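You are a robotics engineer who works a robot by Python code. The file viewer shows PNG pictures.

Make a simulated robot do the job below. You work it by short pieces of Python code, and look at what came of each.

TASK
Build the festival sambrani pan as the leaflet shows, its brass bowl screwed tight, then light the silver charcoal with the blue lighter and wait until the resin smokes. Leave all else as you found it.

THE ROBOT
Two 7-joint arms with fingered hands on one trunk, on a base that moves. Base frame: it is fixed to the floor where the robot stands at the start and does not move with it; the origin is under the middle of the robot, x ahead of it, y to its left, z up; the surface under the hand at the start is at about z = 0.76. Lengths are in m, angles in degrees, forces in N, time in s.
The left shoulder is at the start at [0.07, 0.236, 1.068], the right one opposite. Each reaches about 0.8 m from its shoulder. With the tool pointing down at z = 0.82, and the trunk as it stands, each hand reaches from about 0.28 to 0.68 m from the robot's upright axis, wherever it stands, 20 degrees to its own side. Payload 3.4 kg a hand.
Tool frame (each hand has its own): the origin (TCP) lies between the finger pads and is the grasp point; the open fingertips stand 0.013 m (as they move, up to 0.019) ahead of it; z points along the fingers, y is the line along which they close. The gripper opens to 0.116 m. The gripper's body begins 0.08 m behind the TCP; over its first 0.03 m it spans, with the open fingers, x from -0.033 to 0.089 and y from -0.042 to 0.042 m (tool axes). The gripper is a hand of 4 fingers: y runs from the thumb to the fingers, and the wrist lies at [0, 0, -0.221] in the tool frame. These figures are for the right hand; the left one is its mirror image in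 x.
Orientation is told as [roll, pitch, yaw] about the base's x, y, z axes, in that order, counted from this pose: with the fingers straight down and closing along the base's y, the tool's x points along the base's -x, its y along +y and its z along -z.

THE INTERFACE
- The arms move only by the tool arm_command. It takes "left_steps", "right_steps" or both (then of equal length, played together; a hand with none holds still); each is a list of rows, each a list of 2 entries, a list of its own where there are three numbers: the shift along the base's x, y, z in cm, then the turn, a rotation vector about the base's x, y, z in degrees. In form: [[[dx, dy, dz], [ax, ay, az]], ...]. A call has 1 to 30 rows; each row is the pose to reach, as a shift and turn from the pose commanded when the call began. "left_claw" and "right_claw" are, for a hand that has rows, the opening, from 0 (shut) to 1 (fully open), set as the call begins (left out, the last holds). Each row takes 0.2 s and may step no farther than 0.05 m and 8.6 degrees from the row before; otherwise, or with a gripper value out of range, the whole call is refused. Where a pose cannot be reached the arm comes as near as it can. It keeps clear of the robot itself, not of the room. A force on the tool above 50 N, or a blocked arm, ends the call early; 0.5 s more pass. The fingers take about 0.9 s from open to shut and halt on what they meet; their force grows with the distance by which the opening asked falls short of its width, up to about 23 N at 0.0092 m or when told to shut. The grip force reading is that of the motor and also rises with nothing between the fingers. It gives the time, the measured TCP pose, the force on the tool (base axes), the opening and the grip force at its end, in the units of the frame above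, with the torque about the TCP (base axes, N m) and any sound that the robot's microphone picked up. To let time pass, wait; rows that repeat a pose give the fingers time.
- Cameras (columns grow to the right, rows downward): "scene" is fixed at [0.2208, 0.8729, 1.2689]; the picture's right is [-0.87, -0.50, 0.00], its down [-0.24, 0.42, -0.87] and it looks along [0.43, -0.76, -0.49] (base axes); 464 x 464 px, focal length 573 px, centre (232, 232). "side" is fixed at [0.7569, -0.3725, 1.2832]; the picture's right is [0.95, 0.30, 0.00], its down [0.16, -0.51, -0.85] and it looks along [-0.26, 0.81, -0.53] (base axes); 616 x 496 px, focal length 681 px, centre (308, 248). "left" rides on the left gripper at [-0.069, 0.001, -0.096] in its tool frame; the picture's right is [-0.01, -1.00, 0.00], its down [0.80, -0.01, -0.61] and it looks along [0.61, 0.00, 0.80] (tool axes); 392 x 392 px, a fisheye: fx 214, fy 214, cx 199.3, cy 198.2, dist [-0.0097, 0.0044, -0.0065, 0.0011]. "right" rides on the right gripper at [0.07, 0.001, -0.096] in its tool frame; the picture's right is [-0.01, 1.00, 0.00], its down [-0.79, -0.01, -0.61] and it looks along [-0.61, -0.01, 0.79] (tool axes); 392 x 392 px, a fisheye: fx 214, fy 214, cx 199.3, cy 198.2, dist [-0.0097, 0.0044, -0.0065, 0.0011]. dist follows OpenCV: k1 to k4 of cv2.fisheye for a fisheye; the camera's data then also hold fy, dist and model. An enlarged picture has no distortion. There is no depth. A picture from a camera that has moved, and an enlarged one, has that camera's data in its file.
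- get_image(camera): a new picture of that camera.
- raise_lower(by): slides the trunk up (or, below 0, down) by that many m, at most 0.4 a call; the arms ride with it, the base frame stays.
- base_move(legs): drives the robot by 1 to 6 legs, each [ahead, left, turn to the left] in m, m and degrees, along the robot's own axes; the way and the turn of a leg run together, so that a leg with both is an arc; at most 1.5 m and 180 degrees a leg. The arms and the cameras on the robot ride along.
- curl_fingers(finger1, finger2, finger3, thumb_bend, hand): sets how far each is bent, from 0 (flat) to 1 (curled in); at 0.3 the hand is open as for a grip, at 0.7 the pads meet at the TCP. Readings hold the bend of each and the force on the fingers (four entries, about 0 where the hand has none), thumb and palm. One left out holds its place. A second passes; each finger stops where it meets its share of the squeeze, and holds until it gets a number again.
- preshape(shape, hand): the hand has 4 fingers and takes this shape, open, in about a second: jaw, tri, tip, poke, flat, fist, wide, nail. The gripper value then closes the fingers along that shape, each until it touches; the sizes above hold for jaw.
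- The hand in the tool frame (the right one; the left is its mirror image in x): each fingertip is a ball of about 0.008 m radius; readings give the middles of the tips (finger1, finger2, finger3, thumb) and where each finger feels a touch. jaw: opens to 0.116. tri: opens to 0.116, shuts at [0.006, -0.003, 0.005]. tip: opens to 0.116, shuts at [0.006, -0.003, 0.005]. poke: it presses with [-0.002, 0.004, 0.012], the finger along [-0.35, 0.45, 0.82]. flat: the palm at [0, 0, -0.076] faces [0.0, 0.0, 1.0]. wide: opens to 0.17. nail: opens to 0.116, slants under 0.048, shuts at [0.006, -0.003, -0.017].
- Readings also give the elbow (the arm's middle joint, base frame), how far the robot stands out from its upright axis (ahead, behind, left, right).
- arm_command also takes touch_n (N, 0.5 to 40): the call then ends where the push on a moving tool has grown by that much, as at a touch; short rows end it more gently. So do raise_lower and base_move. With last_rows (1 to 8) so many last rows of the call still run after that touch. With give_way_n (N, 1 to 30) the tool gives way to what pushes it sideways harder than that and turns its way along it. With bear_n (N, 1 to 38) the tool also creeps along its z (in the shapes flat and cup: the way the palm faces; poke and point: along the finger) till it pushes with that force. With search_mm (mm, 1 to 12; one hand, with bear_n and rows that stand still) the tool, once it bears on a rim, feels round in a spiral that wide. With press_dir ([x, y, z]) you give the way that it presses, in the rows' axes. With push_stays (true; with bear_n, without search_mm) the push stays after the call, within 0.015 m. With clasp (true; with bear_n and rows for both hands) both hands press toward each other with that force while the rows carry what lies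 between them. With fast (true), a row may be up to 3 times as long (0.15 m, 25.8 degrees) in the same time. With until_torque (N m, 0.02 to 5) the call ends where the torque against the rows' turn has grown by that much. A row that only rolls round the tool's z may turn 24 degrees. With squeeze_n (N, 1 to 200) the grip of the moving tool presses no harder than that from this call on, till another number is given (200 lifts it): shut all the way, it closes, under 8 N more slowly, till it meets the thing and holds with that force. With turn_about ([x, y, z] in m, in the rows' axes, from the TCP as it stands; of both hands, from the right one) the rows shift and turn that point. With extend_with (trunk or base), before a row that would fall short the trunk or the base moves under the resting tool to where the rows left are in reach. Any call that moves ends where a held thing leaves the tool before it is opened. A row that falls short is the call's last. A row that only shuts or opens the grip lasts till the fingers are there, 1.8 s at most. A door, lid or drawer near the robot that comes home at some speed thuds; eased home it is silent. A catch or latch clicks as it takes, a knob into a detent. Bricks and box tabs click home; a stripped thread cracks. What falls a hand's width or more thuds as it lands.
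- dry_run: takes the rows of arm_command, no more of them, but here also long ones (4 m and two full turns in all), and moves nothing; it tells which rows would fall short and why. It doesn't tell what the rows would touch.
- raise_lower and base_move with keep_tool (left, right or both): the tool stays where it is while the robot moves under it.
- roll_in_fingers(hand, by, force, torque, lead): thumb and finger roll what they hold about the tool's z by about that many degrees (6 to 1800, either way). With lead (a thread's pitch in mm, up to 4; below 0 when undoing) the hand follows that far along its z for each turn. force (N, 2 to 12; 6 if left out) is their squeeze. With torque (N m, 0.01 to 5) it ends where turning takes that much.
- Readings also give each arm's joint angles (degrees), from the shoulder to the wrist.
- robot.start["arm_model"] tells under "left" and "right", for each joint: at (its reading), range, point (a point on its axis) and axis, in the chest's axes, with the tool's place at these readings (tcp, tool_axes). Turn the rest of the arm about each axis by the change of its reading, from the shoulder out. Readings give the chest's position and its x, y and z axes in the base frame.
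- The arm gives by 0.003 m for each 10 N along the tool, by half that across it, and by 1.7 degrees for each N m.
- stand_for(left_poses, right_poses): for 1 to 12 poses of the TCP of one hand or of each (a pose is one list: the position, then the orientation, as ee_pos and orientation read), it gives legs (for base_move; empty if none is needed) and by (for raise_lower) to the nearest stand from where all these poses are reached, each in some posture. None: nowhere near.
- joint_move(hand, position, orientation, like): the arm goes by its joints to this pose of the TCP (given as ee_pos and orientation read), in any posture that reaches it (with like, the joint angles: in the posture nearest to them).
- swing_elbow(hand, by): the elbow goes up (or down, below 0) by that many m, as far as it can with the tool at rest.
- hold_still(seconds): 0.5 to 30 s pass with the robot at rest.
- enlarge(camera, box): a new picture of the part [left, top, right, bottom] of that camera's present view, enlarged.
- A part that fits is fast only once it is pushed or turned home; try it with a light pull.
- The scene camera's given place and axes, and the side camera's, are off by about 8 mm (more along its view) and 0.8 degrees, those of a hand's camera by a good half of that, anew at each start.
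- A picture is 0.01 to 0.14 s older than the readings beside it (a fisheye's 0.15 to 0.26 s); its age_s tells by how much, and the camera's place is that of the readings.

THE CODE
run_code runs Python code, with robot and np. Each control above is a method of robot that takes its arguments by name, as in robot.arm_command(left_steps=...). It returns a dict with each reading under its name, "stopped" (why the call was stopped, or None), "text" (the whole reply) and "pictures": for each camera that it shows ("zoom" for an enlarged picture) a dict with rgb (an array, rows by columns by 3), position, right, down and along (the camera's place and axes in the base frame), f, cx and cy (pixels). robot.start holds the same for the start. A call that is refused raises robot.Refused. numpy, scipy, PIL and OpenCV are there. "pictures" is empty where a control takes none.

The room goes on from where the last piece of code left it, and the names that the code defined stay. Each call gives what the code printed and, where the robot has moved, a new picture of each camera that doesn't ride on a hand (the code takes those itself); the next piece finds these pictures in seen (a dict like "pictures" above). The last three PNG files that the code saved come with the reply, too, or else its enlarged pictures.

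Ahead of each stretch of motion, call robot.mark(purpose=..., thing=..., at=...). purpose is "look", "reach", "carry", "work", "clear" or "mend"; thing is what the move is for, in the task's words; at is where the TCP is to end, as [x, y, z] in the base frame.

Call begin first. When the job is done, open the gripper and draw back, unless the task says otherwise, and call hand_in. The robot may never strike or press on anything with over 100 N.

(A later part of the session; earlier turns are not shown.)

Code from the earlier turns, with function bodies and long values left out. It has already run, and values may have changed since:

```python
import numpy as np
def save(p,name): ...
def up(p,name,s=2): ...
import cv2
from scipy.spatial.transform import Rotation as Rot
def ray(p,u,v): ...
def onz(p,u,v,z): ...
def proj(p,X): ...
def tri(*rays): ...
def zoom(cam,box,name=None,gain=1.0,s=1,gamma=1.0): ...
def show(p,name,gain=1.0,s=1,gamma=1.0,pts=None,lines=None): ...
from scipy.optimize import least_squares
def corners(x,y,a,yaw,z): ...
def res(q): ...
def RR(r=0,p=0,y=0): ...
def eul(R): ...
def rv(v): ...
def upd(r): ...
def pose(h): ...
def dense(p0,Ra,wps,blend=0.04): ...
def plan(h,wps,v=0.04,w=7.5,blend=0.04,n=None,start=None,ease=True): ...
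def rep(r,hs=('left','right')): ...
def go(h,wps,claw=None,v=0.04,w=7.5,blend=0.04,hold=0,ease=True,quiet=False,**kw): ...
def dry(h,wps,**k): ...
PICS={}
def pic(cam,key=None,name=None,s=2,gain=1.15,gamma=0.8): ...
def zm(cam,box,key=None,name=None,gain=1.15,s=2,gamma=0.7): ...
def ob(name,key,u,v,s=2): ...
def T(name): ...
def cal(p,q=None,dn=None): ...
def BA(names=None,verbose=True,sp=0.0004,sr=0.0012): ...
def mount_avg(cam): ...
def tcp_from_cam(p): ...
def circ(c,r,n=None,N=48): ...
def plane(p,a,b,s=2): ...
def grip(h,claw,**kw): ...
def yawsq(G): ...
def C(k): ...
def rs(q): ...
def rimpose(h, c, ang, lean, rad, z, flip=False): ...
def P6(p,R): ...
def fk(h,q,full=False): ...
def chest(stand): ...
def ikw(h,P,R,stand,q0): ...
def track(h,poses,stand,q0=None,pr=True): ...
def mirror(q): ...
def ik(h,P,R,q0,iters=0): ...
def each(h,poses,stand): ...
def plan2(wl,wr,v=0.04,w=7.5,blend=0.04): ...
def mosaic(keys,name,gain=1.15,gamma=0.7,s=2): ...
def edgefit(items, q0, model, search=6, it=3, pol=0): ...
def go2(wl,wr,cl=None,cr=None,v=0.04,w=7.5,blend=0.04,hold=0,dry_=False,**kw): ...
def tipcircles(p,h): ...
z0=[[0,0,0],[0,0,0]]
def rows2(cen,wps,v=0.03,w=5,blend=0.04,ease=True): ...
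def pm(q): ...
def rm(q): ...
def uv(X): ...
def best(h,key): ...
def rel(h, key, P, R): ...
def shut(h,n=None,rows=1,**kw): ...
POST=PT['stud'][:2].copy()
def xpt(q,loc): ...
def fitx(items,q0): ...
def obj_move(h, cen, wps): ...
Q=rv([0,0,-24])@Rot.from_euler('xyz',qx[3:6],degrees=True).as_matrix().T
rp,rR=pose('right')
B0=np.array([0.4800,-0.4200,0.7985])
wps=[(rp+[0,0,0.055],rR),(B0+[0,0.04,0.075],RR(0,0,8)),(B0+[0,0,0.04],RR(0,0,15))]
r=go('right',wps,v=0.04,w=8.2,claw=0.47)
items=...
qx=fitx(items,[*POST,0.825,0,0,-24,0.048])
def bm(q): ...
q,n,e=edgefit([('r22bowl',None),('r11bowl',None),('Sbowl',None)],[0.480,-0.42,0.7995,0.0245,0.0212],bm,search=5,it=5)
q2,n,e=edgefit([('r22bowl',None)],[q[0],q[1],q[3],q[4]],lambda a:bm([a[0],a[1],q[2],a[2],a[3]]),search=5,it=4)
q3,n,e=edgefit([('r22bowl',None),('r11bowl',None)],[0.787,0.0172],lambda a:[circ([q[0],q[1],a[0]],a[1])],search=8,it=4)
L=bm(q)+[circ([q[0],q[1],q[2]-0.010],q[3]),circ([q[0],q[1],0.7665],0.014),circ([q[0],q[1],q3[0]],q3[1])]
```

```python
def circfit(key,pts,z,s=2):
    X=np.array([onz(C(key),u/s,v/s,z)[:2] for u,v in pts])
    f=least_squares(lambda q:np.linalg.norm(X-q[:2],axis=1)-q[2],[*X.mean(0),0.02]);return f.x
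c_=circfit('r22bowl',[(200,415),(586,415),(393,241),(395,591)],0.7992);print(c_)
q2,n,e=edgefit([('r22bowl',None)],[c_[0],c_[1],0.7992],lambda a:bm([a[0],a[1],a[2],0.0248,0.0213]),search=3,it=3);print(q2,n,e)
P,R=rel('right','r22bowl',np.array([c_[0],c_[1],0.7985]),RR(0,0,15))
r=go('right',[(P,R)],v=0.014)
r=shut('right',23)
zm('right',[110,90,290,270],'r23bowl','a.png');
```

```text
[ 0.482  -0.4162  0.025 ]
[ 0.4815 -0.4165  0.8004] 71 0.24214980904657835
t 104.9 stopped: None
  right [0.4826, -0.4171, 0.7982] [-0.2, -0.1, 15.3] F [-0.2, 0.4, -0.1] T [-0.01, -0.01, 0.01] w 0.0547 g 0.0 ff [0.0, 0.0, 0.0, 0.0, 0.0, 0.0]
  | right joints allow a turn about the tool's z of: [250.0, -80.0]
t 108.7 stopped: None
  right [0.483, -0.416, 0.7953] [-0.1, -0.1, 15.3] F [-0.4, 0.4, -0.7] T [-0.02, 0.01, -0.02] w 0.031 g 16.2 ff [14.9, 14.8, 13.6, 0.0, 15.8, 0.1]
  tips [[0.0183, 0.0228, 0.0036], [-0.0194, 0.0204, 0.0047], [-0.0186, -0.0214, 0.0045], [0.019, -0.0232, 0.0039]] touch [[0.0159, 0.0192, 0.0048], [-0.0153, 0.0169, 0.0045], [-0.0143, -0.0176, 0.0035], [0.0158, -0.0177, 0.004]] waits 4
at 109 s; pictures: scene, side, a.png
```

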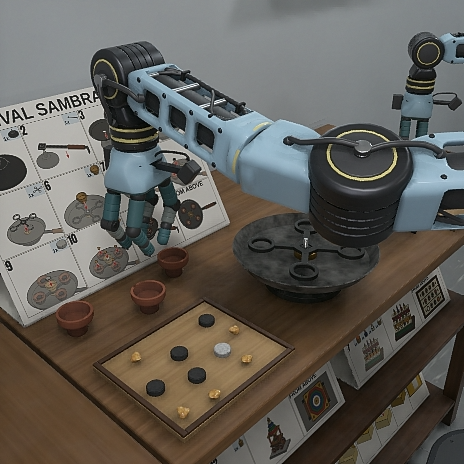

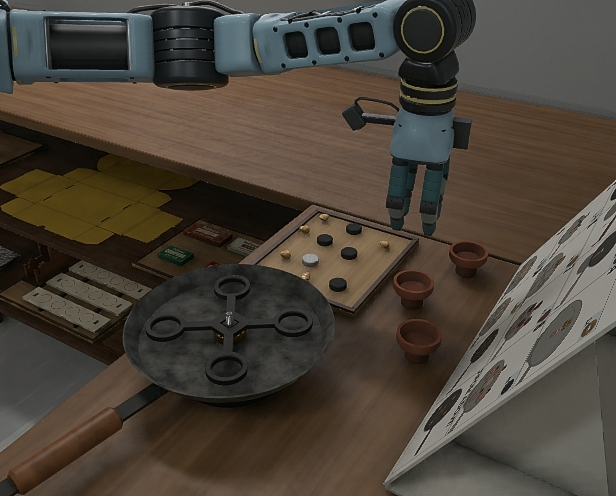

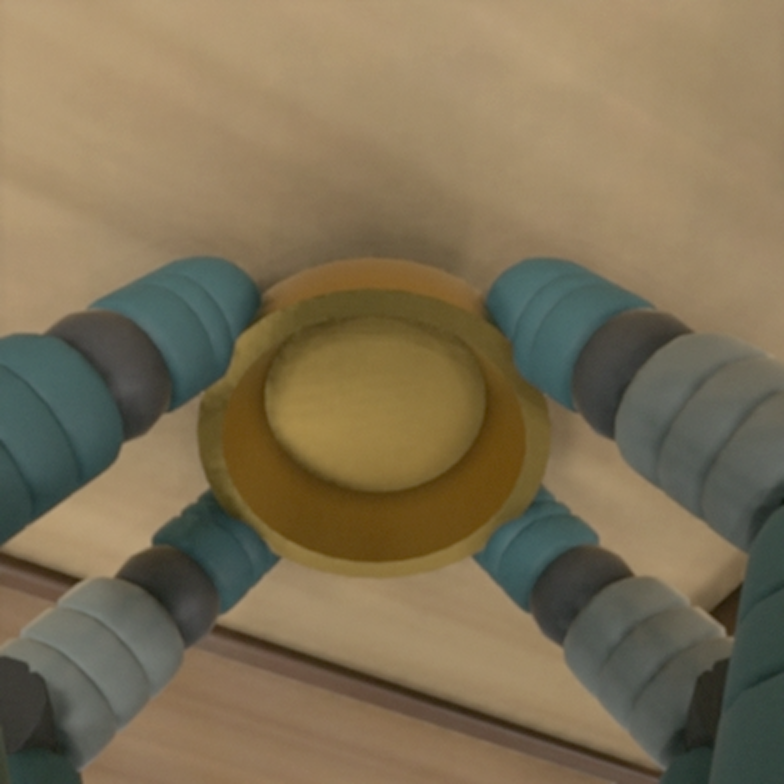

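```python
rp,rR=pose('right');POST=np.array([0.5016,0.1508])
bowl_t=np.array([0.0008,0,-0.0045])
Rt=RR(0,0,138)
tgt=np.r_[POST,0.876+0.0045]-Rt@bowl_t
robot.mark(purpose='carry',thing='brass bowl',at=[float(POST[0]),float(POST[1]),0.866])
wps=[(rp+[0,0.01,0.085],RR(0,0,20)),(tgt+[0,-0.05,0.015],RR(0,0,130)),(tgt,Rt)]
d_=dry('right',wps,v=0.038,w=8)
if 'fall short' not in d_['text']:
    r=go('right',wps,v=0.038,w=8,hold=1);print(r['right_touch'],r['right_joint angles'])
    zm('right',[110,90,290,270],'r24bowl','a.png');zm('side',[180,250,280,340],'Db','b.png',s=1.5);zm('scene',[270,195,340,265],'Sb','c.png');
```

```text
19 rows: every row is in reach
right fingertips at the last pose, as now bent (base frame): [[0.5, 0.121, 0.874], [0.473, 0.148, 0.874], [0.502, 0.18, 0.874], [0.53, 0.155, 0.874]]
t 113.8 stopped: None
  right [0.5028, 0.1499, 0.8775] [0.2, 0.3, 137.7] F [0.3, -0.4, -2.2] T [0.0, -0.02, -0.03] w 0.0304 g 22.6 ff [23.7, 23.0, 23.5, 0.0, 23.1, 0.0]
  | right joints allow a turn about the tool's z of: [330.0, -10.0]
[[0.0165, 0.0185, 0.0043], [-0.0156, 0.0164, 0.0036], [-0.0155, -0.0173, 0.0044], [0.016, -0.0194, 0.0035]] [88.8, -16.8, -80.6, 57.0, 83.3, -97.6, -154.5]
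at 114 s; pictures: scene, side, a.png, b.png, c.png
```

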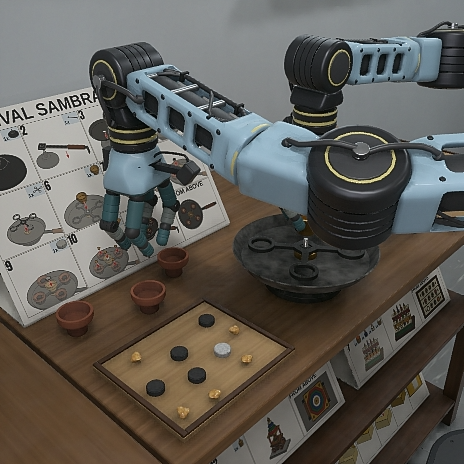

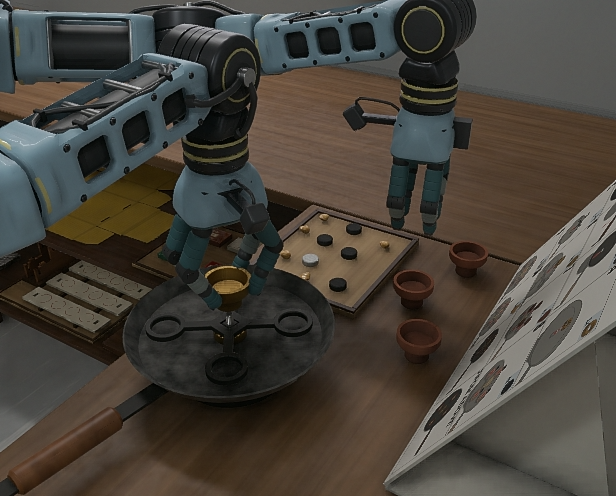

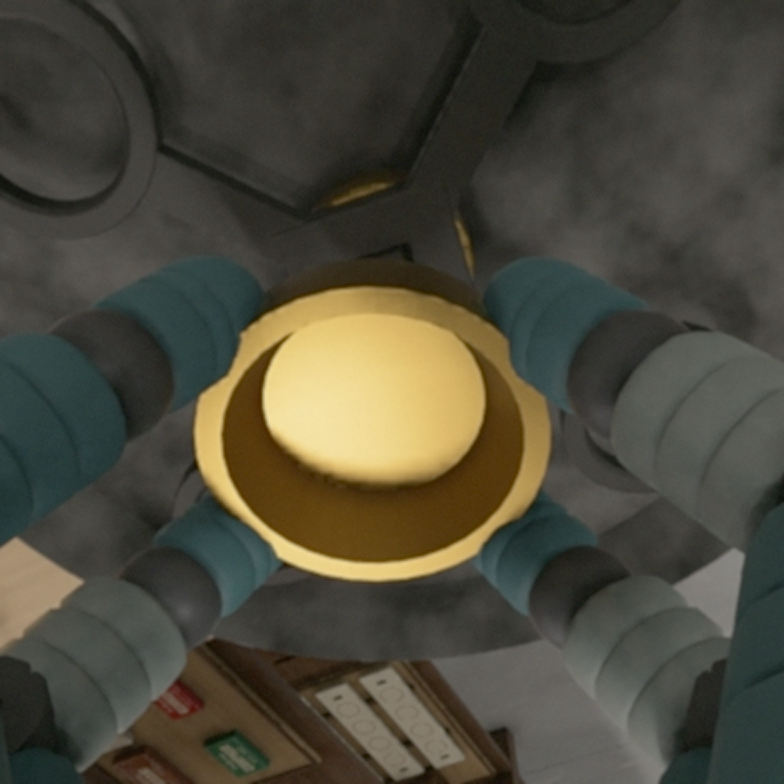

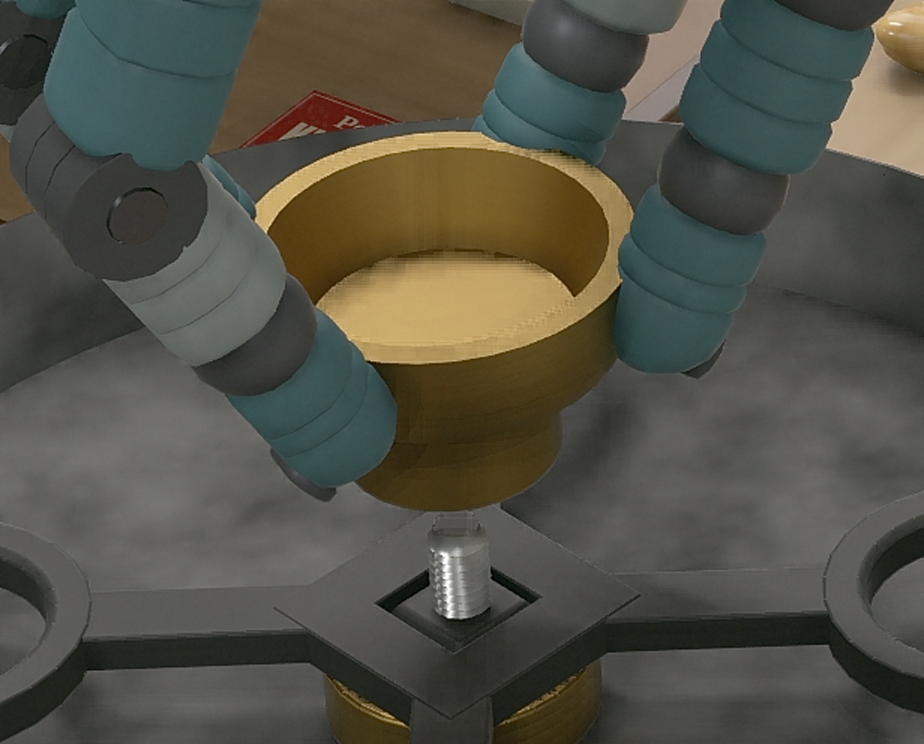

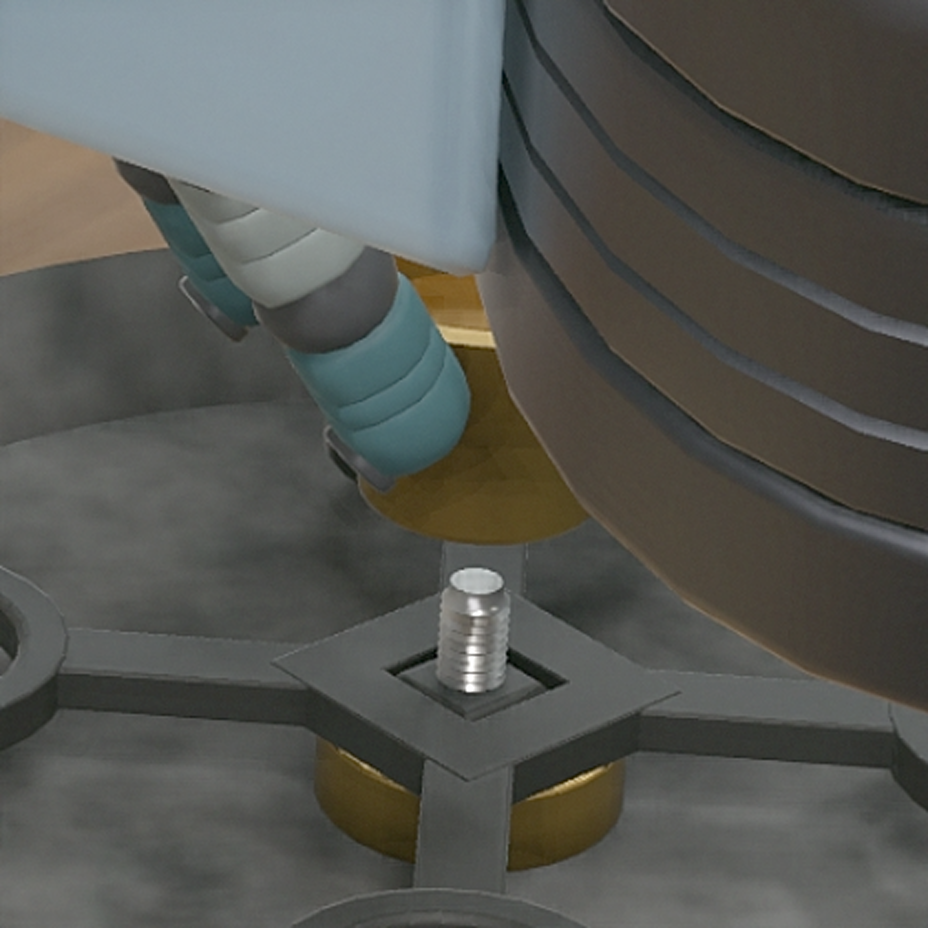

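```python
def onplane(p,u,v,c,n):
    o,d=ray(p,u,v);return o+d*((c-o)@n)/(d@n)
def fitcircles(items,q0,extra=None):
    # q: x,y,z,nx,ny,*extra ; items: key,s,(depth,radius) callable or tuple,pts,w
    def rs(q):
        n=np.array([q[3],q[4],1]);n/=np.linalg.norm(n);r=[]
        for k,s,dr,pts,w in items:
            d,R=dr(q) if callable(dr) else dr;c=q[:3]-n*d
            r+=[w*1000*(np.linalg.norm(onplane(C(k),u/s,v/s,c,n)-c)-R) for u,v in pts]
        return r
    f=least_squares(rs,q0,x_scale=0.001);return f.x,np.round(f.fun,2)
foot=lambda q:(q[5],q[6])
items=[('Db',1.5,(0,0.0248),[(470,132),(330,160),(258,204),(600,172),(385,363),(500,354),(600,306)],1),
('Db',1.5,(0,0.0213),[(460,147),(270,228),(609,232),(380,344),(500,334)],1),
('Db',1.5,foot,[(360,486),(450,511),(540,478),(561,440)],1),('Sb',2,foot,[(360,495),(420,535),(480,544),(540,539),(585,520)],1),
('Sb',2,(0,0.0248),[(450,343),(492,348)],1),
('r24bowl',2,(0,0.0248),[(195,425),(551,425),(373,286),(373,581)],0.2)]
q,res_=fitcircles(items,[*POST,0.882,0,0,0.033,0.0138]);print(q,res_)
n=np.array([q[3],q[4],1]);n/=np.linalg.norm(n);footc=q[:3]-n*q[5];print('foot',footc,'tilt',np.degrees(q[3:5]))
St,e=tri(ray(C('Sb'),476.5/2,581/2),ray(C('Dx3'),457.5/1.5,318/1.5));print(St,e)
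tp,tR=pose('right');print('rim in tool',tR.T@(q[:3]-tp),'axis in tool',tR.T@n)
tp,tR=tcp_from_cam(PICS['r24bowl']);c_=circfit('r24bowl',[(195,425),(551,425),(373,286),(373,581)],q[2]);print(c_,tR.T@(np.r_[c_[:2],q[2]]-tp))
```

```text
[ 0.5021  0.1509  0.8812 -0.0068 -0.004   0.0309  0.0137] [ 0.17 -0.51  0.21 -0.15  0.05  0.13  0.13  0.23  0.18 -0.04 -0.06 -0.22
  0.2   0.03 -0.22 -0.21  0.35  0.32 -0.11 -0.24 -0.11 -0.01  0.04 -0.06
  0.25  0.22 -0.02]
foot [0.5023 0.151  0.8503] tilt [-0.3892 -0.2281]
[0.5018 0.1507 0.8377] [0.0002, 0.0002]
rim in tool [-0.0011 -0.0003 -0.0037] axis in tool [ 0.0029  0.011  -0.9999]
[0.5021 0.1499 0.0252] [ 0.0009 -0.0006 -0.0025]
at 114 s; pictures: none, as the robot has not moved
```

```python
rp,rR=pose('right');dxy=(St-footc)[:2]
r=go('right',[(rp+[dxy[0],dxy[1],-0.005],rR),(rp+[dxy[0],dxy[1],-0.022],rR)],v=0.003,blend=0.002,touch_n=3);print(r['right_touch'])
zm('side',[180,260,280,350],'Db2','b.png',s=1.5);zm('scene',[270,200,340,270],'Sb2','c.png');
```

```text
t 116.2 stopped: stopped in row 9 (right hand): the force on the tool changed by as much as was asked; the commanded pose now lies on the row's line, as far along as the tool got
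  right [0.5022, 0.1501, 0.8574] [0.2, 0.2, 137.7] F [1.7, -0.1, -3.9] T [-0.01, -0.01, 0.02] w 0.0304 g 23.6 ff [24.5, 23.5, 24.7, 0.0, 24.0, 0.1]
  | right joints allow a turn about the tool's z of: [330.0, -10.0]
  | stopped in row 9 (right hand): the force on the tool changed by as much as was asked; the commanded pose now lies on the row's line, as far along as the tool got
[[0.0159, 0.0181, 0.0036], [-0.0155, 0.0164, 0.0037], [-0.0153, -0.0181, 0.0043], [0.0172, -0.0186, 0.0034]]
at 116 s; pictures: scene, side, b.png, c.png
```

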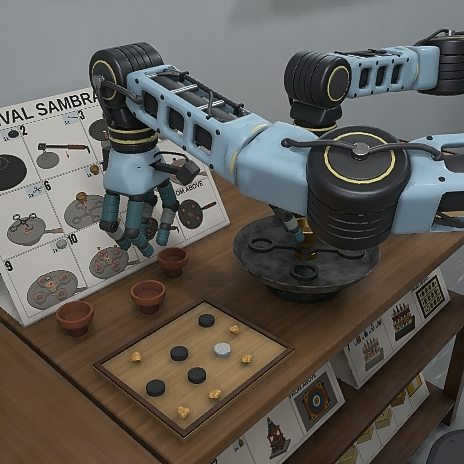

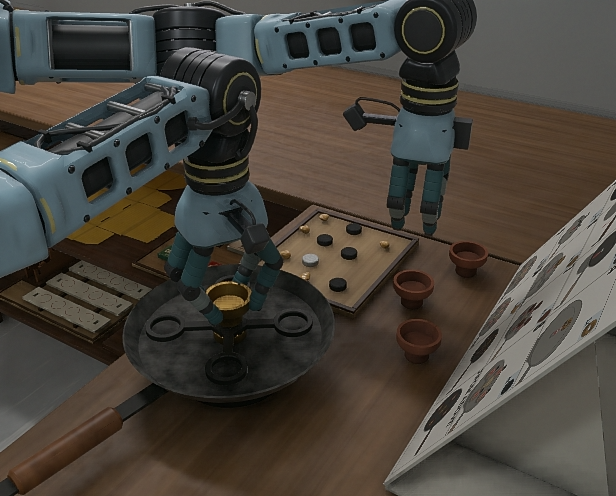

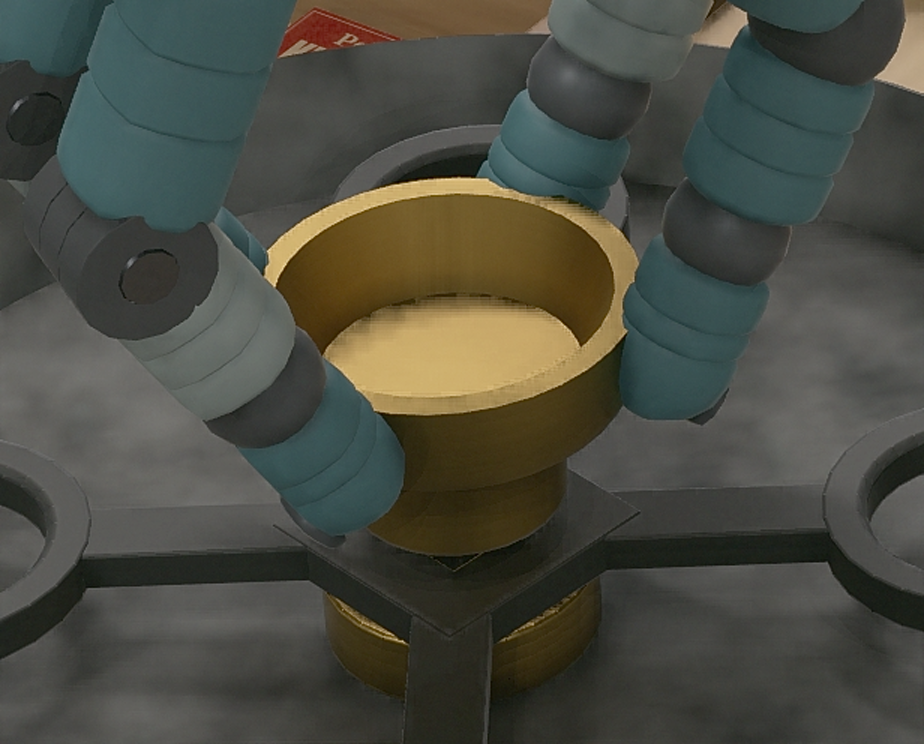

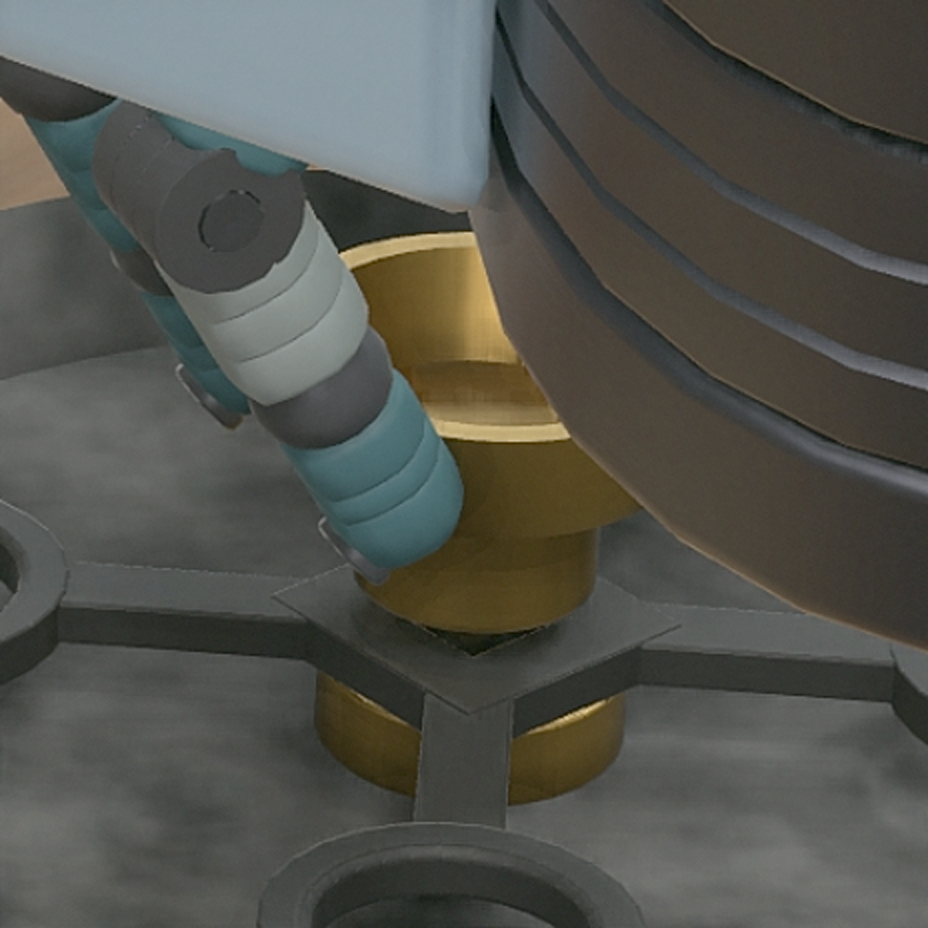

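```python
def bowlz():
    zm('side',[180,260,280,350],'Dbz')
    q,n,e=edgefit([('Dbz',lambda u:u[0]>275 and u[0]<400)],[BZ[0]],lambda a:[circ([St[0],St[1],a[0]],0.0213,N=80)],search=9,it=4)
    BZ[0]=q[0];return round(q[0],4),n,round(e,2)
BZ=[0.861];print(bowlz())
def roll_rows(h,deg,step=16,dz=0):
    zt=pose(h)[1][:,2];n=int(np.ceil(abs(deg)/step))+1
    pf=np.minimum(1,np.minimum((np.arange(n)+1)/2,(n-np.arange(n))/2));s=np.cumsum(pf)/pf.sum()
    return [[[0,0,float(dz*100*x)],[float(a) for a in zt*deg*x]] for x in s]
robot.mark(purpose='work',thing='brass bowl',at=[0.502,0.150,0.852])
r=upd(robot.arm_command(right_steps=roll_rows('right',315,17),bear_n=3,until_torque=0.35));rep(r,('right',));print(r['right_joint angles'])
print(bowlz());show(PICS['Dbz'],'b.png',1.15,1.5,0.7);zm('scene',[270,200,340,270],'Sb3','c.png');
```

```text
(np.float64(0.8613), 33, 0.49)
t 120.9 stopped: None
  right [0.5008, 0.1498, 0.8578] [0.1, -0.3, -177.1] F [2.8, -2.1, 1.1] T [-0.03, -0.01, 0.05] w 0.0306 g 22.5 ff [27.4, 24.6, 24.6, 0.0, 23.2, 0.0]
  | right joints allow a turn about the tool's z of: [0.0, -330.0]
[67.8, -23.0, -55.9, 57.5, 47.0, -110.8, 152.9]
(np.float64(0.8602), 16, 0.25)
at 121 s; pictures: scene, side, b.png, c.png
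```

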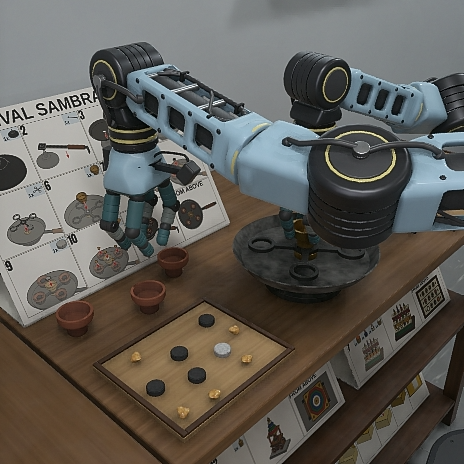

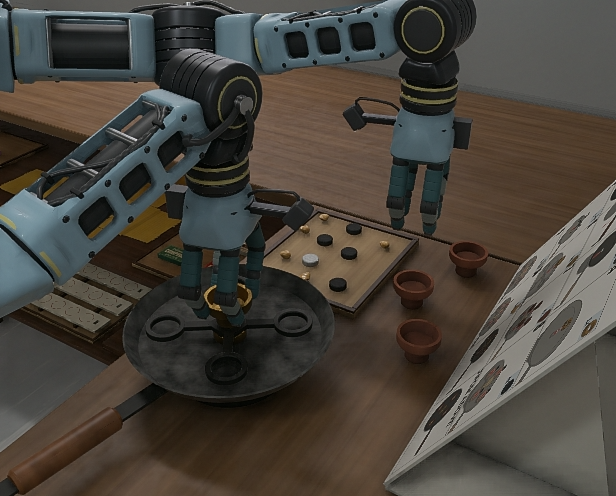

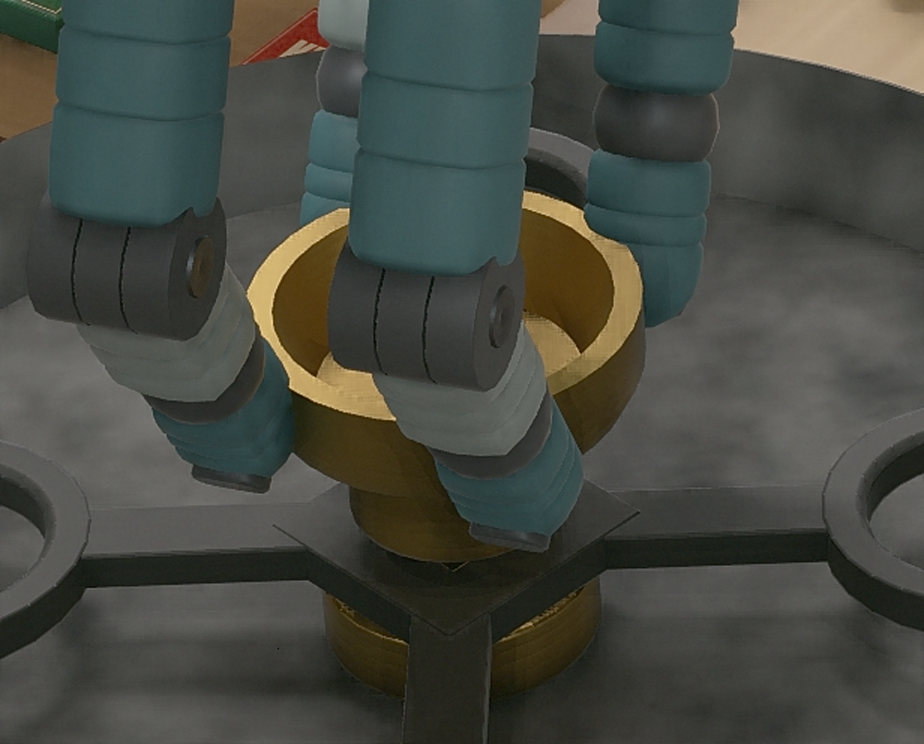

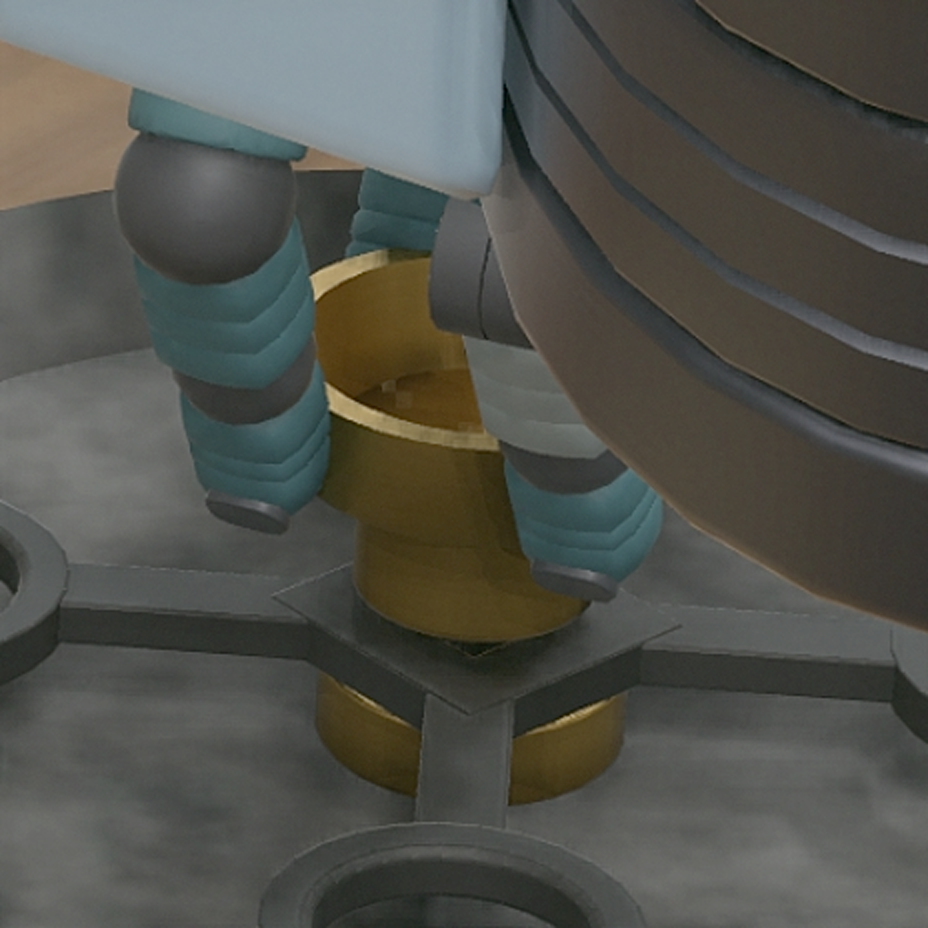

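```python
def stroke(deg=300,tq=0.35,back=None):
    p,R=pose('right')
    back=back or deg
    rows=[z0,z0]+roll_rows('right',-back,23)
    # recentre on the axis and follow the bowl down while winding back
    tgt=np.array([CEN[0],CEN[1],BZ[0]-0.003])
    d=(tgt-p)*100
    r=upd(robot.arm_command(right_steps=rows,right_claw=0.45))
    r=upd(robot.arm_command(right_steps=[z0],right_claw=0));print('grip',r['right_ee_pos'],r['right_orientation'],r['right_finger forces'],r['right_ft_force'],r['right_joint angles'])
    r=upd(robot.arm_command(right_steps=roll_rows('right',deg,17),bear_n=2,until_torque=tq));rep(r,('right',));print(r['right_joint angles'],r['right_touch'])
    print('bowl z',bowlz());return r
CEN=St[:2]
r=stroke(300,back=308)
show(PICS['Dbz'],'b.png',1.15,1.5,0.7);zm('scene',[270,200,340,270],'Sb3','c.png');
```

```text
grip [0.5, 0.1507, 0.8561] [0.4, 0.0, 130.7] [16.0, 11.7, 12.1, 0.0, 14.9, 0.0] [-0.9, 1.9, -0.4] [87.1, -16.3, -83.4, 57.4, 83.8, -94.9, -147.4]
t 132.6 stopped: None
  right [0.4996, 0.1481, 0.8545] [0.6, -0.4, -169.2] F [-4.2, -6.6, 0.9] T [0.0, -0.05, 0.07] w 0.0344 g 22.7 ff [27.9, 23.0, 20.6, 0.1, 22.8, 0.0]
  | right joints allow a turn about the tool's z of: [0.0, -320.0]
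[69.9, -21.9, -59.4, 57.1, 51.7, -109.4, 146.3] [[0.0159, 0.02, 0.0042], [-0.0153, 0.0161, 0.0034], [-0.0159, -0.0181, 0.0029], [0.0176, -0.0214, 0.0044]]
bowl z (np.float64(0.8612), 9, 0.56)
at 133 s; pictures: scene, side, b.png, c.png
```

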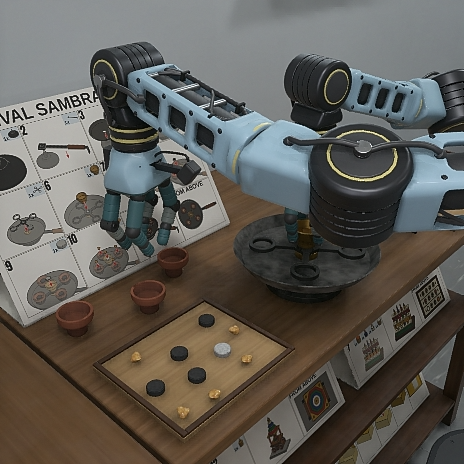

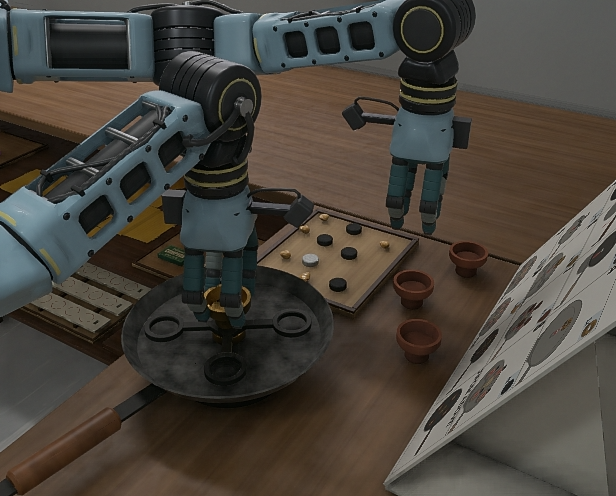

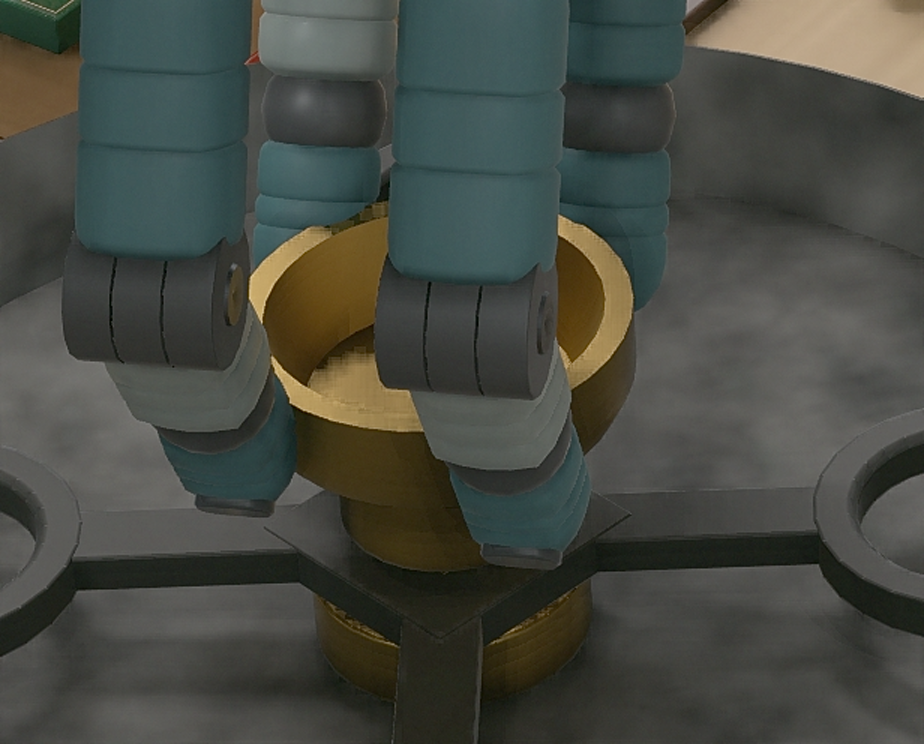

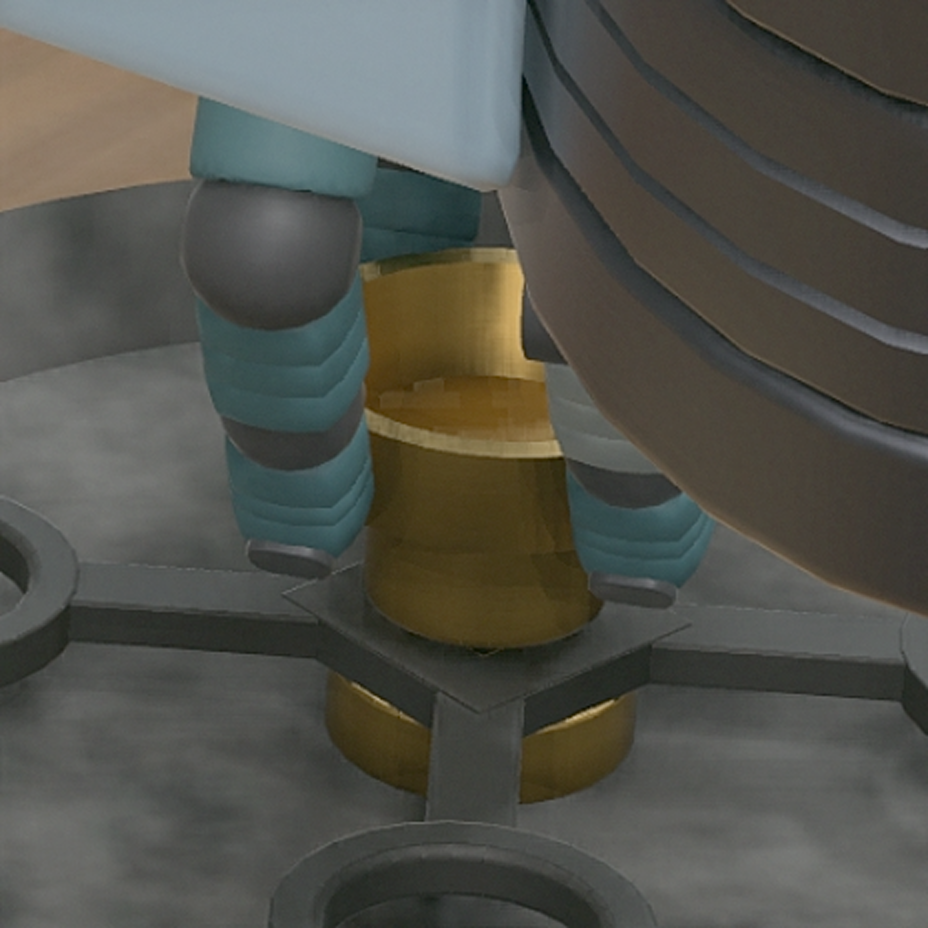

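```python
XQ=np.array([0.5012,0.1509,-24.13]);XZ=0.8249
def seats(q=None):
    q=XQ if q is None else q
    return [np.array([q[0]+0.0680*np.cos(np.radians(q[2]+45+90*k)),q[1]+0.0680*np.sin(np.radians(q[2]+45+90*k)),XZ]) for k in range(4)]
def fitcross(k1='Dxn',k2='Sxn',take=True,out=None):
    global XQ
    if take: zm('side',[130,250,330,400],k1);zm('scene',[240,180,370,310],k2)
    f=lambda a:[circ(c,0.0205,N=36) for c in seats([a[0],a[1],a[2]*1000])]+[circ(c,0.0145,N=36) for c in seats([a[0],a[1],a[2]*1000])]
    return f
# template matching of the rings against the first clean pictures
def track_rings(pairs=(('Dx3','Dxn'),('Sx3','Sxn')),take=True):
    global XQ
    if take: zm('side',[130,250,330,400],'Dxn');zm('scene',[240,180,370,310],'Sxn')
    q0=np.array([0.5012,0.1509,-24.13]);M=[]
    for a,b in pairs:
        A=cv2.cvtColor(np.asarray(PICS[a]['rgb']),cv2.COLOR_RGB2GRAY).astype(np.float32);B=cv2.cvtColor(np.asarray(PICS[b]['rgb']),cv2.COLOR_RGB2GRAY).astype(np.float32)
        for k,c in enumerate(seats(q0)):
            u=proj(C(a),c);u1=proj(C(a),seats()[k]);w=int(PICS[a]['f']*0.021/np.linalg.norm(c-C(a)['position']));hh=int(w*0.7)
            x,y=int(u[0]),int(u[1]);x1,y1=int(u1[0]),int(u1[1]);m=20
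            if min(x1-w-m,y1-hh-m)<0: continue
            Tm=A[y-hh:y+hh,x-w:x+w];S_=B[y1-hh-m:y1+hh+m,x1-w-m:x1+w+m]
            R_=cv2.matchTemplate(S_,Tm,cv2.TM_CCOEFF_NORMED);R_=cv2.resize(R_,None,fx=9,fy=9,interpolation=cv2.INTER_CUBIC);_,mx,_,lc=cv2.minMaxLoc(R_)
            d=(np.array(lc)-4)/9-m+[x1-x,y1-y]
            if mx>0.7: M.append((a,k,u+d,round(mx,2)))
    f=least_squares(lambda q:np.concatenate([proj(C(a),seats(q)[k])-u for a,k,u,_ in M]),XQ,x_scale=[.001,.001,1],loss='soft_l1')
    XQ=f.x;print('cross',XQ,[(a,k,m) for a,k,_,m in M],np.abs(f.fun).max().round(1));return XQ
track_rings()
def footz():
    zm('scene',[270,200,340,270],'Sbf')
    c=XQ[:2]+[0.0005,-0.0002]
    p=C('Sbf');u0=proj(p,[c[0],c[1],0.827])
    q,n,e=edgefit([('Sbf',lambda u:u[1]>u0[1]+18)],[FZ[0]],lambda a:[circ([c[0],c[1],a[0]],0.0137,N=80)],search=7,it=4);FZ[0]=q[0];return round(q[0],4),n,round(e,2)
FZ=[0.828];print(footz())
```

```text
cross [  0.5002   0.1501 -24.1191] [('Dx3', 0, 0.98), ('Dx3', 2, 0.99), ('Sx3', 0, 0.97), ('Sx3', 1, 0.86), ('Sx3', 2, 0.91)] 0.2
(np.float64(0.8281), 19, 0.17)
at 133 s; pictures: 232_zoom.png, 233_zoom.png, 234_zoom.png
```

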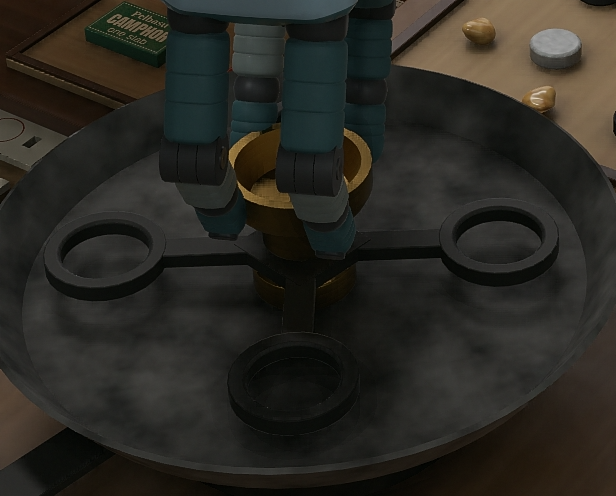

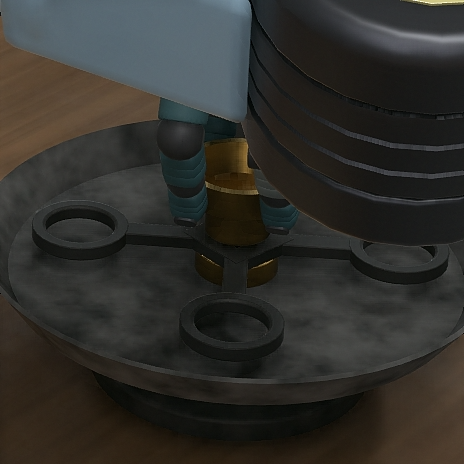

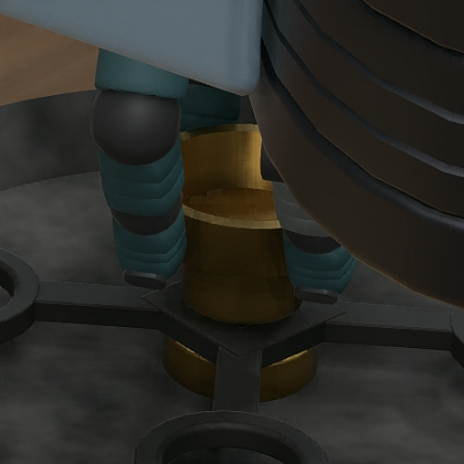

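```python
def bowl_in_tool(h='right'):
    zm(h,[110,90,290,270],'hb');tp,tR=tcp_from_cam(PICS['hb']);z=FZ[0]+0.031
    c0=XQ[:2]+[0.0005,-0.0002]
    q,n,e=edgefit([('hb',None)],list(c0),lambda a:[circ([a[0],a[1],z],0.0213,N=60),circ([a[0],a[1],z],0.0248,N=60),circ([a[0],a[1],z-0.0128],0.0169,N=40)],search=7,it=5)
    return np.r_[q,z]-tp,n,e
def stroke(deg=295,tq=0.35,yaw0=132):
    p,R=pose('right');back=(yaw0-eul(R)[2])%360
    rows=roll_rows('right',-back,23);n=len(rows)
    d=(np.r_[XQ[:2]+[0.0008,-0.0003],FZ[0]+0.031-0.0025]-p)*100
    rows=[z0,z0]+[[[float(x) for x in d*(i+1)/n],w] for i,(_,w) in enumerate(rows)]
    r=upd(robot.arm_command(right_steps=rows,right_claw=0.45))
    off,n,e=bowl_in_tool();p,R=pose('right');tl=np.degrees(np.cross(R[:,2],[0,0,-1]))
    print('offset',off,n,round(e,2),'tilt',tl)
    sh=np.clip(off[:2],-0.003,0.003)*100
    r=upd(robot.arm_command(right_steps=[[[float(sh[0]),float(sh[1]),0],[float(x) for x in tl]]],right_claw=0));print('grip',r['right_ee_pos'],r['right_orientation'],r['right_finger forces'],r['right_ft_force'],r['right_touch'])
    r=upd(robot.arm_command(right_steps=roll_rows('right',deg,17),bear_n=2,until_torque=tq));rep(r,('right',))
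    track_rings();FZ[0]-=0.001;print('foot z',footz());return r
r=stroke()
show(PICS['Sbf'],'c.png',1.15,2,0.7)
```

```text
offset [ 0.0004 -0.0022  0.0036] 141 0.28 tilt [ 0.4832 -0.2377  0.    ]
Traceback (most recent call last):
  File "code74", line 18, in <module>
    r=stroke()
  File "code74", line 15, in stroke
    r=upd(robot.arm_command(right_steps=[[[float(sh[0]),float(sh[1]),0],[float(x) for x in tl]]],right_claw=0));print('grip',r['right_ee_pos'],r['right_orientation'],r['right_finger forces'],r['right_ft_force'],r['right_touch'])
                                                                                                                                                                                                                   ~^^^^^^^^^^^^^^^
KeyError: 'right_touch'
at 140 s; pictures: scene, side, 236_zoom.png
```

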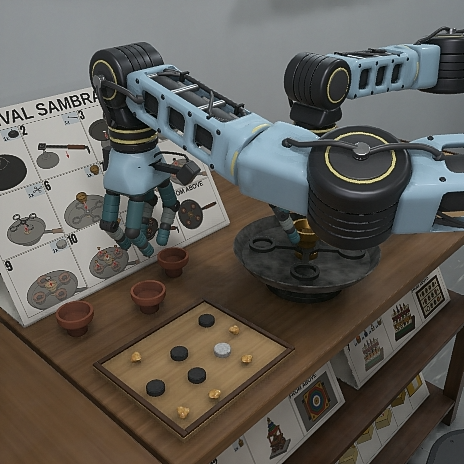

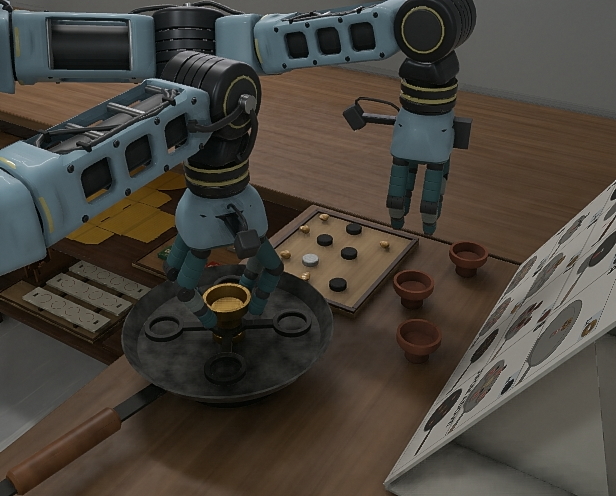

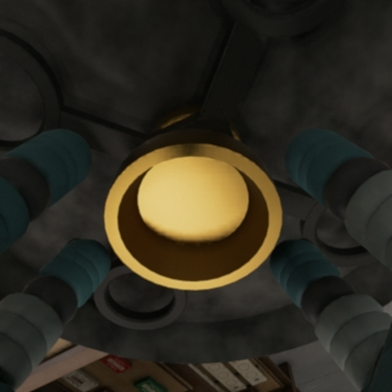

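```python
def screw(deg=295,tq=0.35):
    r=upd(robot.arm_command(right_steps=roll_rows('right',deg,17),bear_n=2,until_torque=tq));rep(r,('right',));print(r.get('right_touch'))
    track_rings();FZ[0]-=0.001;print('foot z',footz());return r
r=upd(robot.arm_command(right_steps=[z0],right_claw=0));print('grip',r['right_ee_pos'],r['right_orientation'],r['right_finger forces'],r['right_ft_force'],r.get('right_touch'))
r=screw()
show(PICS['Sbf'],'c.png',1.15,2,0.7)
```

```text
grip [0.5024, 0.1508, 0.8552] [0.1, 0.3, 132.0] [20.0, 20.8, 19.0, 0.0, 21.1, 0.0] [1.3, 1.0, -0.1] [[0.0157, 0.0181, 0.0046], [-0.0154, 0.0193, 0.0033], [-0.0164, -0.0176, 0.0043], [0.0157, -0.018, 0.0052]]
t 145.5 stopped: None
  right [0.5032, 0.1509, 0.8543] [0.0, 0.0, -163.2] F [0.3, 2.4, 2.4] T [0.0, -0.01, 0.06] w 0.0308 g 22.8 ff [22.9, 22.6, 22.6, 0.0, 23.9, 0.0]
  | right joints allow a turn about the tool's z of: [20.0, -310.0]
[[0.0157, 0.018, 0.0037], [-0.016, 0.02, 0.0041], [-0.0164, -0.0181, 0.0043], [0.0158, -0.017, 0.0033]]
cross [  0.5002   0.1501 -24.1253] [('Dx3', 0, 0.98), ('Dx3', 2, 0.99), ('Sx3', 0, 0.96), ('Sx3', 1, 0.85), ('Sx3', 2, 0.78)] 0.2
foot z (np.float64(0.827), 20, 0.28)
at 146 s; pictures: scene, side, c.png
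```

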